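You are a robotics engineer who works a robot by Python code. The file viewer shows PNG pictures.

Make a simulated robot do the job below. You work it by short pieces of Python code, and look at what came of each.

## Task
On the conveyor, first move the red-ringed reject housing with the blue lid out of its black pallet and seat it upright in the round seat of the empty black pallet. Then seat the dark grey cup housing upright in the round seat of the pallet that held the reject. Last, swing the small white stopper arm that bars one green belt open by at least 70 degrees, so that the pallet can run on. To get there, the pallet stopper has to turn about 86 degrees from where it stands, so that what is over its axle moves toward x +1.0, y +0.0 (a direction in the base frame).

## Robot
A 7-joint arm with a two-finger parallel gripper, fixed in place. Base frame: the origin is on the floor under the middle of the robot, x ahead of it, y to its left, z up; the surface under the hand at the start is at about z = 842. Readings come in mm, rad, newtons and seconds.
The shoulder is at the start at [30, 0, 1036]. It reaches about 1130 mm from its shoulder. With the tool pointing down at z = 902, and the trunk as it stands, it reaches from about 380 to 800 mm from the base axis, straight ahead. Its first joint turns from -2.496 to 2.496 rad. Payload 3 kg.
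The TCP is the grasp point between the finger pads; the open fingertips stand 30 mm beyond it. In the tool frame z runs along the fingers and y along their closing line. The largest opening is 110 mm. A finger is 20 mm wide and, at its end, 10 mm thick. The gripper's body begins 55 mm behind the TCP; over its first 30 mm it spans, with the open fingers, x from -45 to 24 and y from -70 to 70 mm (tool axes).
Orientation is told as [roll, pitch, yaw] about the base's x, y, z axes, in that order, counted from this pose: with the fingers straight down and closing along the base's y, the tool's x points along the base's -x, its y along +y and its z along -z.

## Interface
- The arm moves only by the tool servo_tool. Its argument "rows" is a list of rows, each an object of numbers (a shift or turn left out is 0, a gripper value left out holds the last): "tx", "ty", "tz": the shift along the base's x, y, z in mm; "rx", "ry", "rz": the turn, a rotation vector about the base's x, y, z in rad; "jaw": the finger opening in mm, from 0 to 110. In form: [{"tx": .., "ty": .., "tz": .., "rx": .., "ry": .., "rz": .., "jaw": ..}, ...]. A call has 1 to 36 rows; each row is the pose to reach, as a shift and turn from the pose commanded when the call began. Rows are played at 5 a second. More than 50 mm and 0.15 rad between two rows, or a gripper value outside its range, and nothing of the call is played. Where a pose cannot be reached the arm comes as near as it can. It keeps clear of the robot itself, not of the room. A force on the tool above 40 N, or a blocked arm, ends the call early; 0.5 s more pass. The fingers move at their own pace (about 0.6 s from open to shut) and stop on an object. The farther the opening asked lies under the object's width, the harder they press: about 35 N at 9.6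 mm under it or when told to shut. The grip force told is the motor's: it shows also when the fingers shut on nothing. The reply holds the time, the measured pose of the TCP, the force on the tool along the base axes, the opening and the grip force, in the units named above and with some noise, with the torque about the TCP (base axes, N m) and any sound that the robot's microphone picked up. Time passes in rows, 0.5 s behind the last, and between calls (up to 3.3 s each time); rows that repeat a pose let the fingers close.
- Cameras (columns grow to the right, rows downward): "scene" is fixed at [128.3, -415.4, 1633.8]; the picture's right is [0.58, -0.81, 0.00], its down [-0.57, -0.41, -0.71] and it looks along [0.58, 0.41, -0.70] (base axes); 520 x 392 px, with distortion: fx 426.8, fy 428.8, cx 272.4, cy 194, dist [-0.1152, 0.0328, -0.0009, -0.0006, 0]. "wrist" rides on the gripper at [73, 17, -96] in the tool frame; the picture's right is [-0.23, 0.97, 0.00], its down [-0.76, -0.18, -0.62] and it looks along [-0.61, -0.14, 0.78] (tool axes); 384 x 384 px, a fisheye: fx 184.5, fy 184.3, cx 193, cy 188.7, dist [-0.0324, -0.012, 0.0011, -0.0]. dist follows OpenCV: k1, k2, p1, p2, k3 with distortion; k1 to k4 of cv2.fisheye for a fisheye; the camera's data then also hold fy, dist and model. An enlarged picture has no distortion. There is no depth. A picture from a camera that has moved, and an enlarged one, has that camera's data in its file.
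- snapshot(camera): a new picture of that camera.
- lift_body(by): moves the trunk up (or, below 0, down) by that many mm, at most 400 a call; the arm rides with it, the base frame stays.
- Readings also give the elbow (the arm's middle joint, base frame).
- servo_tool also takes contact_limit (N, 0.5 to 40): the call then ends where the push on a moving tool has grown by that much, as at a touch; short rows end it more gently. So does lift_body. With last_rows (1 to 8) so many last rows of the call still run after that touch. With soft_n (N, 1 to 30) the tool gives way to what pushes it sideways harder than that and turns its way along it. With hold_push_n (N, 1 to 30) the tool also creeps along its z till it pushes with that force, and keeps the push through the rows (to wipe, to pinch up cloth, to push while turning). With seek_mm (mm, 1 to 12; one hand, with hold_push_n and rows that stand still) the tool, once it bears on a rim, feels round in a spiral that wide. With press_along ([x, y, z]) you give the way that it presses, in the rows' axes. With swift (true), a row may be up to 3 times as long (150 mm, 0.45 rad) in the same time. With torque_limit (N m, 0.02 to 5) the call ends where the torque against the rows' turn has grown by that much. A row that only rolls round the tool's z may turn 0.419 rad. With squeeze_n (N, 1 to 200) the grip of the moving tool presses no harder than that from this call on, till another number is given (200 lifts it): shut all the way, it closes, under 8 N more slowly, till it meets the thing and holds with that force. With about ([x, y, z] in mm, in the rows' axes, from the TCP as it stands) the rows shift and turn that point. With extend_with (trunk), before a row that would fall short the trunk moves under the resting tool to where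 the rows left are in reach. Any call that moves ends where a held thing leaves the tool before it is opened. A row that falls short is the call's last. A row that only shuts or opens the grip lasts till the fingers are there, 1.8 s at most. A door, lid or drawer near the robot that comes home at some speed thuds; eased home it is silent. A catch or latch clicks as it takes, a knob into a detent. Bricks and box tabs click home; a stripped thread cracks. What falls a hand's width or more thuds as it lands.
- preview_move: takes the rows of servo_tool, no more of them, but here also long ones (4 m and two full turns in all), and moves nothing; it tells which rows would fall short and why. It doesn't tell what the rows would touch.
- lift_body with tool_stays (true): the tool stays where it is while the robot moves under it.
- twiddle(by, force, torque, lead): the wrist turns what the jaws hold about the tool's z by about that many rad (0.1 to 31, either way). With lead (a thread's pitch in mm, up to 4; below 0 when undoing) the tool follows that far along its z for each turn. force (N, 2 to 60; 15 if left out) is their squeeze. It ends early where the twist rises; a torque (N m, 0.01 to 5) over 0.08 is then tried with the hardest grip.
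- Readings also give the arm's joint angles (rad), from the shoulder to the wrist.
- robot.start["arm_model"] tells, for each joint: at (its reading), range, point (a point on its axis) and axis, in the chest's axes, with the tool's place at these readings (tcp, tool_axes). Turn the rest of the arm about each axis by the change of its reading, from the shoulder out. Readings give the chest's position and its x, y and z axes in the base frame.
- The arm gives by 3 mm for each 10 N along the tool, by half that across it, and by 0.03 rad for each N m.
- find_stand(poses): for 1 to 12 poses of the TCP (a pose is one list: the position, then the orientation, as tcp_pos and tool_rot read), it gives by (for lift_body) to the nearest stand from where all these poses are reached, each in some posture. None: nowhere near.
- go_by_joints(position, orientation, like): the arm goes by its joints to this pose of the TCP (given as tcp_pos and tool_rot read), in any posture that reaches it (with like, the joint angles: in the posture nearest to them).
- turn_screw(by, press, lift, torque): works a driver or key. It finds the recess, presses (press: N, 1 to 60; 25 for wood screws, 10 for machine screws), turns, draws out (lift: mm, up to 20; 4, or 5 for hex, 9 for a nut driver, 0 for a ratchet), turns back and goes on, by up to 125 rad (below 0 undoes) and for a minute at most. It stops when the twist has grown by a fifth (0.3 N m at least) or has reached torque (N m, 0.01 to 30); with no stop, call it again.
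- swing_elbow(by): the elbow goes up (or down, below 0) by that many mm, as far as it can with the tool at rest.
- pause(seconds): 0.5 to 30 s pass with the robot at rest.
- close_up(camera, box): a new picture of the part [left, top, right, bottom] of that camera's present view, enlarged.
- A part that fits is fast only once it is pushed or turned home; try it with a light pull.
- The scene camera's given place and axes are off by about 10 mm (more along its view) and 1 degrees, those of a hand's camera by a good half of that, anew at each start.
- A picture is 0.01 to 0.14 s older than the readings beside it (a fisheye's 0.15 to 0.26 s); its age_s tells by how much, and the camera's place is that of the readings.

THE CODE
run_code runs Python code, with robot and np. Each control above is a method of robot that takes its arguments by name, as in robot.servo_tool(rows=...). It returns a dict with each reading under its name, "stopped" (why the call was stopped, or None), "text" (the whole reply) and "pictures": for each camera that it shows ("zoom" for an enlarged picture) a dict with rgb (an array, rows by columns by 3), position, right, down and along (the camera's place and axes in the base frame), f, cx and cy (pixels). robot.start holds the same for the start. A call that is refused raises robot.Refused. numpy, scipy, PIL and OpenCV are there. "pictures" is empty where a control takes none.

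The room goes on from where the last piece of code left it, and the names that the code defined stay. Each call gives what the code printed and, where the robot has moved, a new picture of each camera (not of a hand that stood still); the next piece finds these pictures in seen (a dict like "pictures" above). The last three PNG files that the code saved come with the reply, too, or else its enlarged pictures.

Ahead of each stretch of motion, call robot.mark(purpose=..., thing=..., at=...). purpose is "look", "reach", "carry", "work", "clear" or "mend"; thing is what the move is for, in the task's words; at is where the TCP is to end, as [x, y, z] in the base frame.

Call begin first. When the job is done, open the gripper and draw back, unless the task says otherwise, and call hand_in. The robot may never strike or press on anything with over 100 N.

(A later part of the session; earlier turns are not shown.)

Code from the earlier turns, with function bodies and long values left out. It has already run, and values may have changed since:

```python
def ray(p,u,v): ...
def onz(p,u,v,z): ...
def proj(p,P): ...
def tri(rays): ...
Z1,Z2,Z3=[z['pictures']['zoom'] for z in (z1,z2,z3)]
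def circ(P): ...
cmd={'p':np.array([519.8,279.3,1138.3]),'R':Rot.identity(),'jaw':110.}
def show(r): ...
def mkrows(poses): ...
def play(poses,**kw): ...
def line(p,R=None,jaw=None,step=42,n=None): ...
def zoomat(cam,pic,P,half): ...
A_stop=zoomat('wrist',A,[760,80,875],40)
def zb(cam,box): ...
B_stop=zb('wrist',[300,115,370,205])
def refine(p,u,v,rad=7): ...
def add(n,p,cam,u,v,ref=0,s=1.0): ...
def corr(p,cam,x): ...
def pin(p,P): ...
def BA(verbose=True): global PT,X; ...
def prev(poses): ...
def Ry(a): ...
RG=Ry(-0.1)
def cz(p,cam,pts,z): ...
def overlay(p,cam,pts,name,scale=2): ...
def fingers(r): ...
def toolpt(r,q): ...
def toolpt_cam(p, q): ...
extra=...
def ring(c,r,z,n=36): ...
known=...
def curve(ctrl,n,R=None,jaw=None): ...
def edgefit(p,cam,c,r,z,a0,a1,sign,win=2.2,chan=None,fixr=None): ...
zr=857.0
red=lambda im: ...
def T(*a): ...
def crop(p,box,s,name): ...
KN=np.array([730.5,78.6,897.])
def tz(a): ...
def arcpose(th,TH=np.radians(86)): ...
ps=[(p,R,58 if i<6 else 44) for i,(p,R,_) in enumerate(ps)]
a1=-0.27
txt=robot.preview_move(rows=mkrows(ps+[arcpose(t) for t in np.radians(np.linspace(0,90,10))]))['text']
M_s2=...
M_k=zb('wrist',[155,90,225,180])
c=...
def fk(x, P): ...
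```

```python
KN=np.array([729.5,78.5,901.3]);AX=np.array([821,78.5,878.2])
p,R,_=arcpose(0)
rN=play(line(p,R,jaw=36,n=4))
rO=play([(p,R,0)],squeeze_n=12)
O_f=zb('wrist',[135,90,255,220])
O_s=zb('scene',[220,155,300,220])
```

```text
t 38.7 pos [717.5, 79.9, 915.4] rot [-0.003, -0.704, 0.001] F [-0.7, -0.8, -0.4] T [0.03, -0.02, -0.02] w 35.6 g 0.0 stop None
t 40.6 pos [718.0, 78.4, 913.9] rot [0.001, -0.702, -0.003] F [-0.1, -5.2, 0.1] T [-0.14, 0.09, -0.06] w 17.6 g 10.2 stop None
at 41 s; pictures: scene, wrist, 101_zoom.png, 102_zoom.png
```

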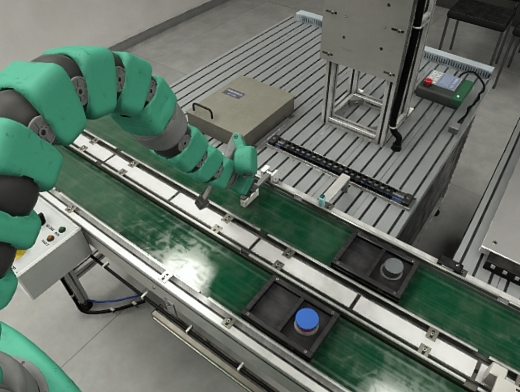

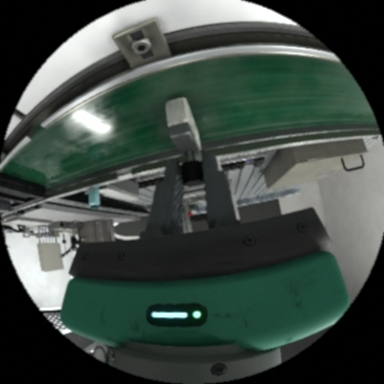

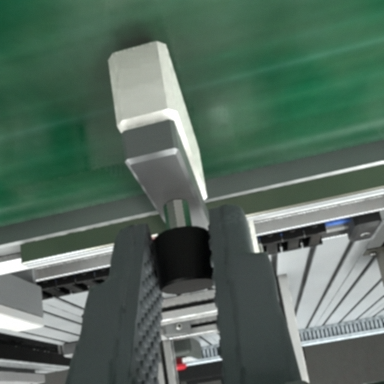

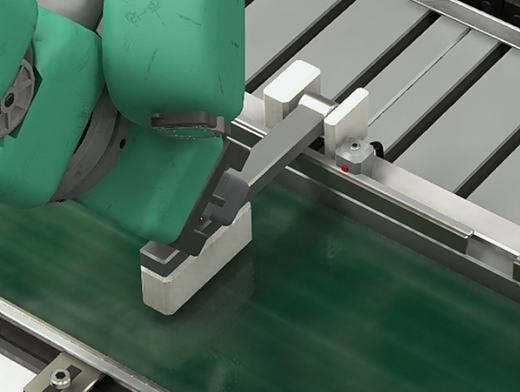

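```python
KN[1]=AX[1]=77.7
ts=np.linspace(0,1,19)[1:];ss=0.5*ts+0.5*(3*ts**2-2*ts**3)
ps=[arcpose(np.radians(86)*s) for s in ss]
robot.mark(purpose='work',thing='small white stopper arm',at=[float(v) for v in ps[-1][0]])
rP=play(ps,contact_limit=20)
print(rP['text'],ps[-1][0])
P_f=zb('wrist',[115,50,275,240])
P_s=zb('scene',[230,120,320,200])
```

```text
t 46.9 pos [833.0, 78.1, 987.7] rot [0.002, -0.27, -0.001] F [-1.1, -1.9, -0.9] T [-0.04, 0.11, -0.02] w 17.6 g 10.3 stop None
time: 46.9
tcp_pos: [833.0, 78.1, 987.7]
tool_rot: [0.002, -0.27, -0.001]
force: [-1.1, -1.9, -0.9]
ft_torque: [-0.04, 0.11, -0.02]
width: 17.6
grasp_force: 10.3
joint angles: [0.173, 0.466, -0.19, 0.056, 0.01, 0.415, 0.211]
elbow: [542.1, 31.8, 1273.7]
joints allow a turn about the tool's z of: [2.967, -3.142]
trunk travel left (down, up): [-415.0, 75.0]
chest position: [0.4, -0.8, 1120.2]
chest axes: [[1.0, 0.0, -0.0008], [0.0, 1.0, 0.0001], [0.0008, -0.0001, 1.0]] [833.13  77.7  987.47]
at 47 s; pictures: scene, wrist, 105_zoom.png, 106_zoom.png
```

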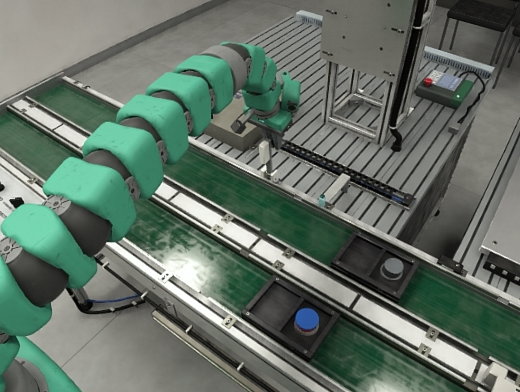

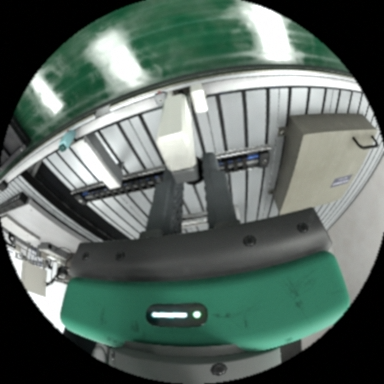

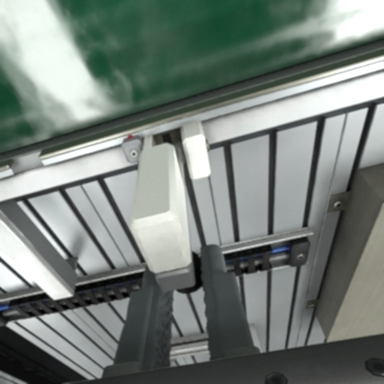

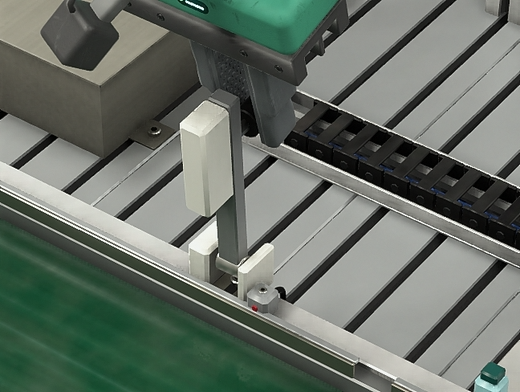

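```python
def ang(p,c,u,v,P0):
    best=min(((np.linalg.norm(proj(corr(p,c,X),AX+Ry(np.radians(t)).apply(P0-AX))[0]-[u,v]),t) for t in np.arange(0,110,0.25)));return best
print(ang(P_s,'s',238,97,PT['tipm']),ang(P_f,'w',160,292,PT['tipm']),ang(P_f,'w',195,285,PT['tipp']))
box=np.array([[700,y,z] for y in(71.8,85.3) for z in(883,874.5)]+[[x,71.8,883] for x in (720,750,780,810)])
overlay(P_s,'s',AX+Ry(np.radians(84)).apply(box-AX),'o1.png')
```

```text
(np.float64(0.9829685152460763), np.float64(83.75)) (np.float64(0.3691153936097702), np.float64(83.0)) (np.float64(0.13209289436604954), np.float64(83.25))
at 47 s; pictures: o1.png
```

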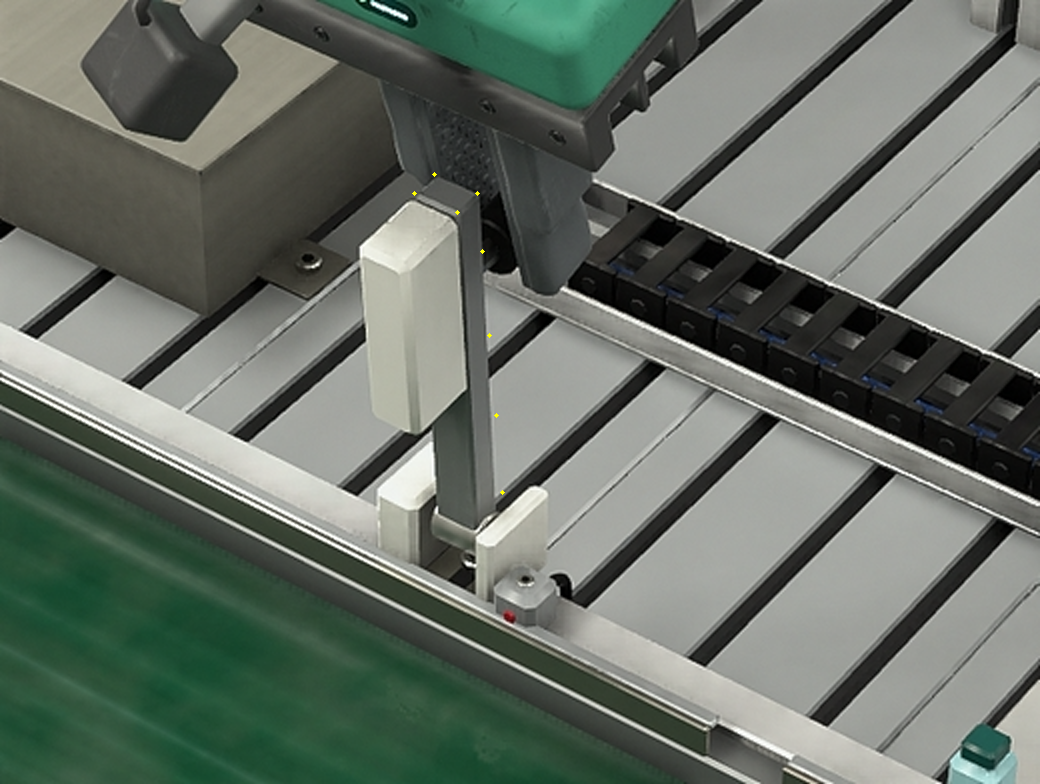

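```python
p0=cmd['p'].copy()
ps=curve([p0-65*tz(a1),[760,77.7,1095]],7)
txt=robot.preview_move(rows=mkrows(ps))['text'];print(txt)
if txt.startswith('every'):
    robot.mark(purpose='clear',thing='small white stopper arm',at=[760,77.7,1095])
    play([(p0,cmd['R'],60)])
    rQ=play(ps)
    Q_s=zb('scene',[230,120,320,200])
    Q_1=zb('scene',[360,240,425,290])
    Q_2=zb('scene',[275,290,345,345])
```

```text
every row is in reach
t 47.7 pos [833.1, 77.9, 988.2] rot [0.0, -0.263, -0.001] F [0.5, -0.3, 0.4] T [-0.03, 0.01, 0.0] w 59.4 g 0.1 stop None
t 49.6 pos [758.2, 78.4, 1095.2] rot [0.004, -0.271, -0.001] F [-0.1, 0.1, -0.1] T [-0.05, 0.04, -0.04] w 59.4 g 0.0 stop None
at 50 s; pictures: scene, wrist, 111_zoom.png, 112_zoom.png, 113_zoom.png
```

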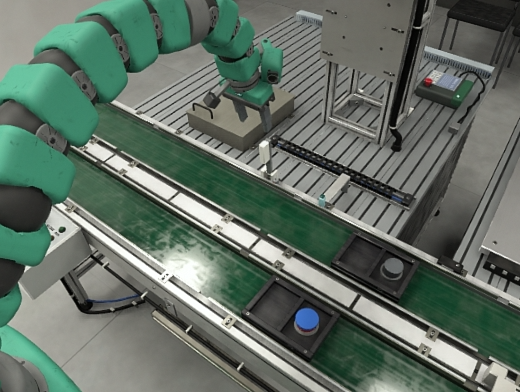

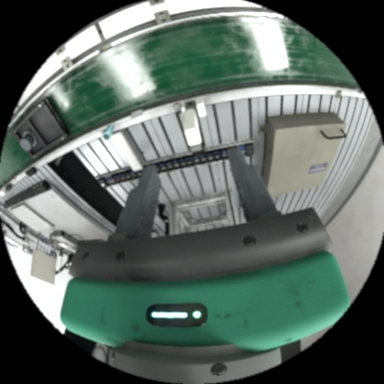

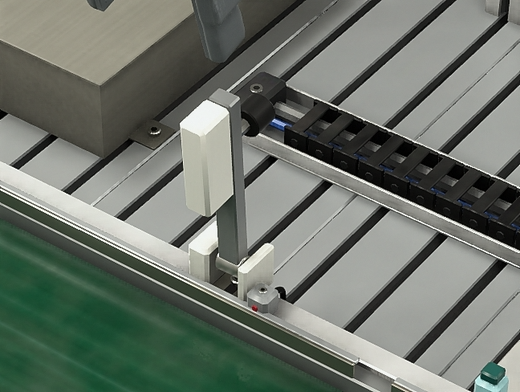

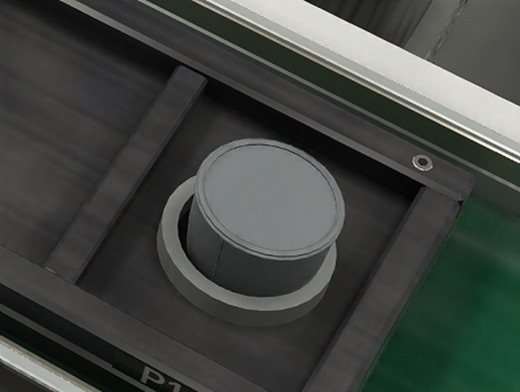

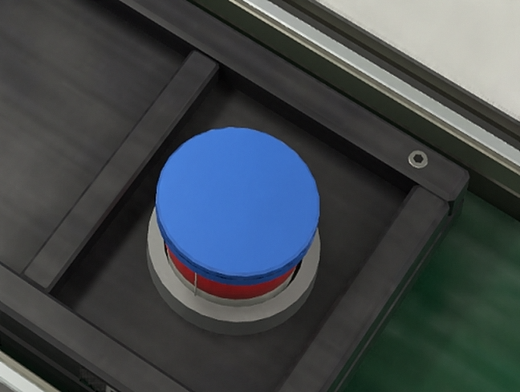

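Request:
hand_in()

```text
Handed in.
```

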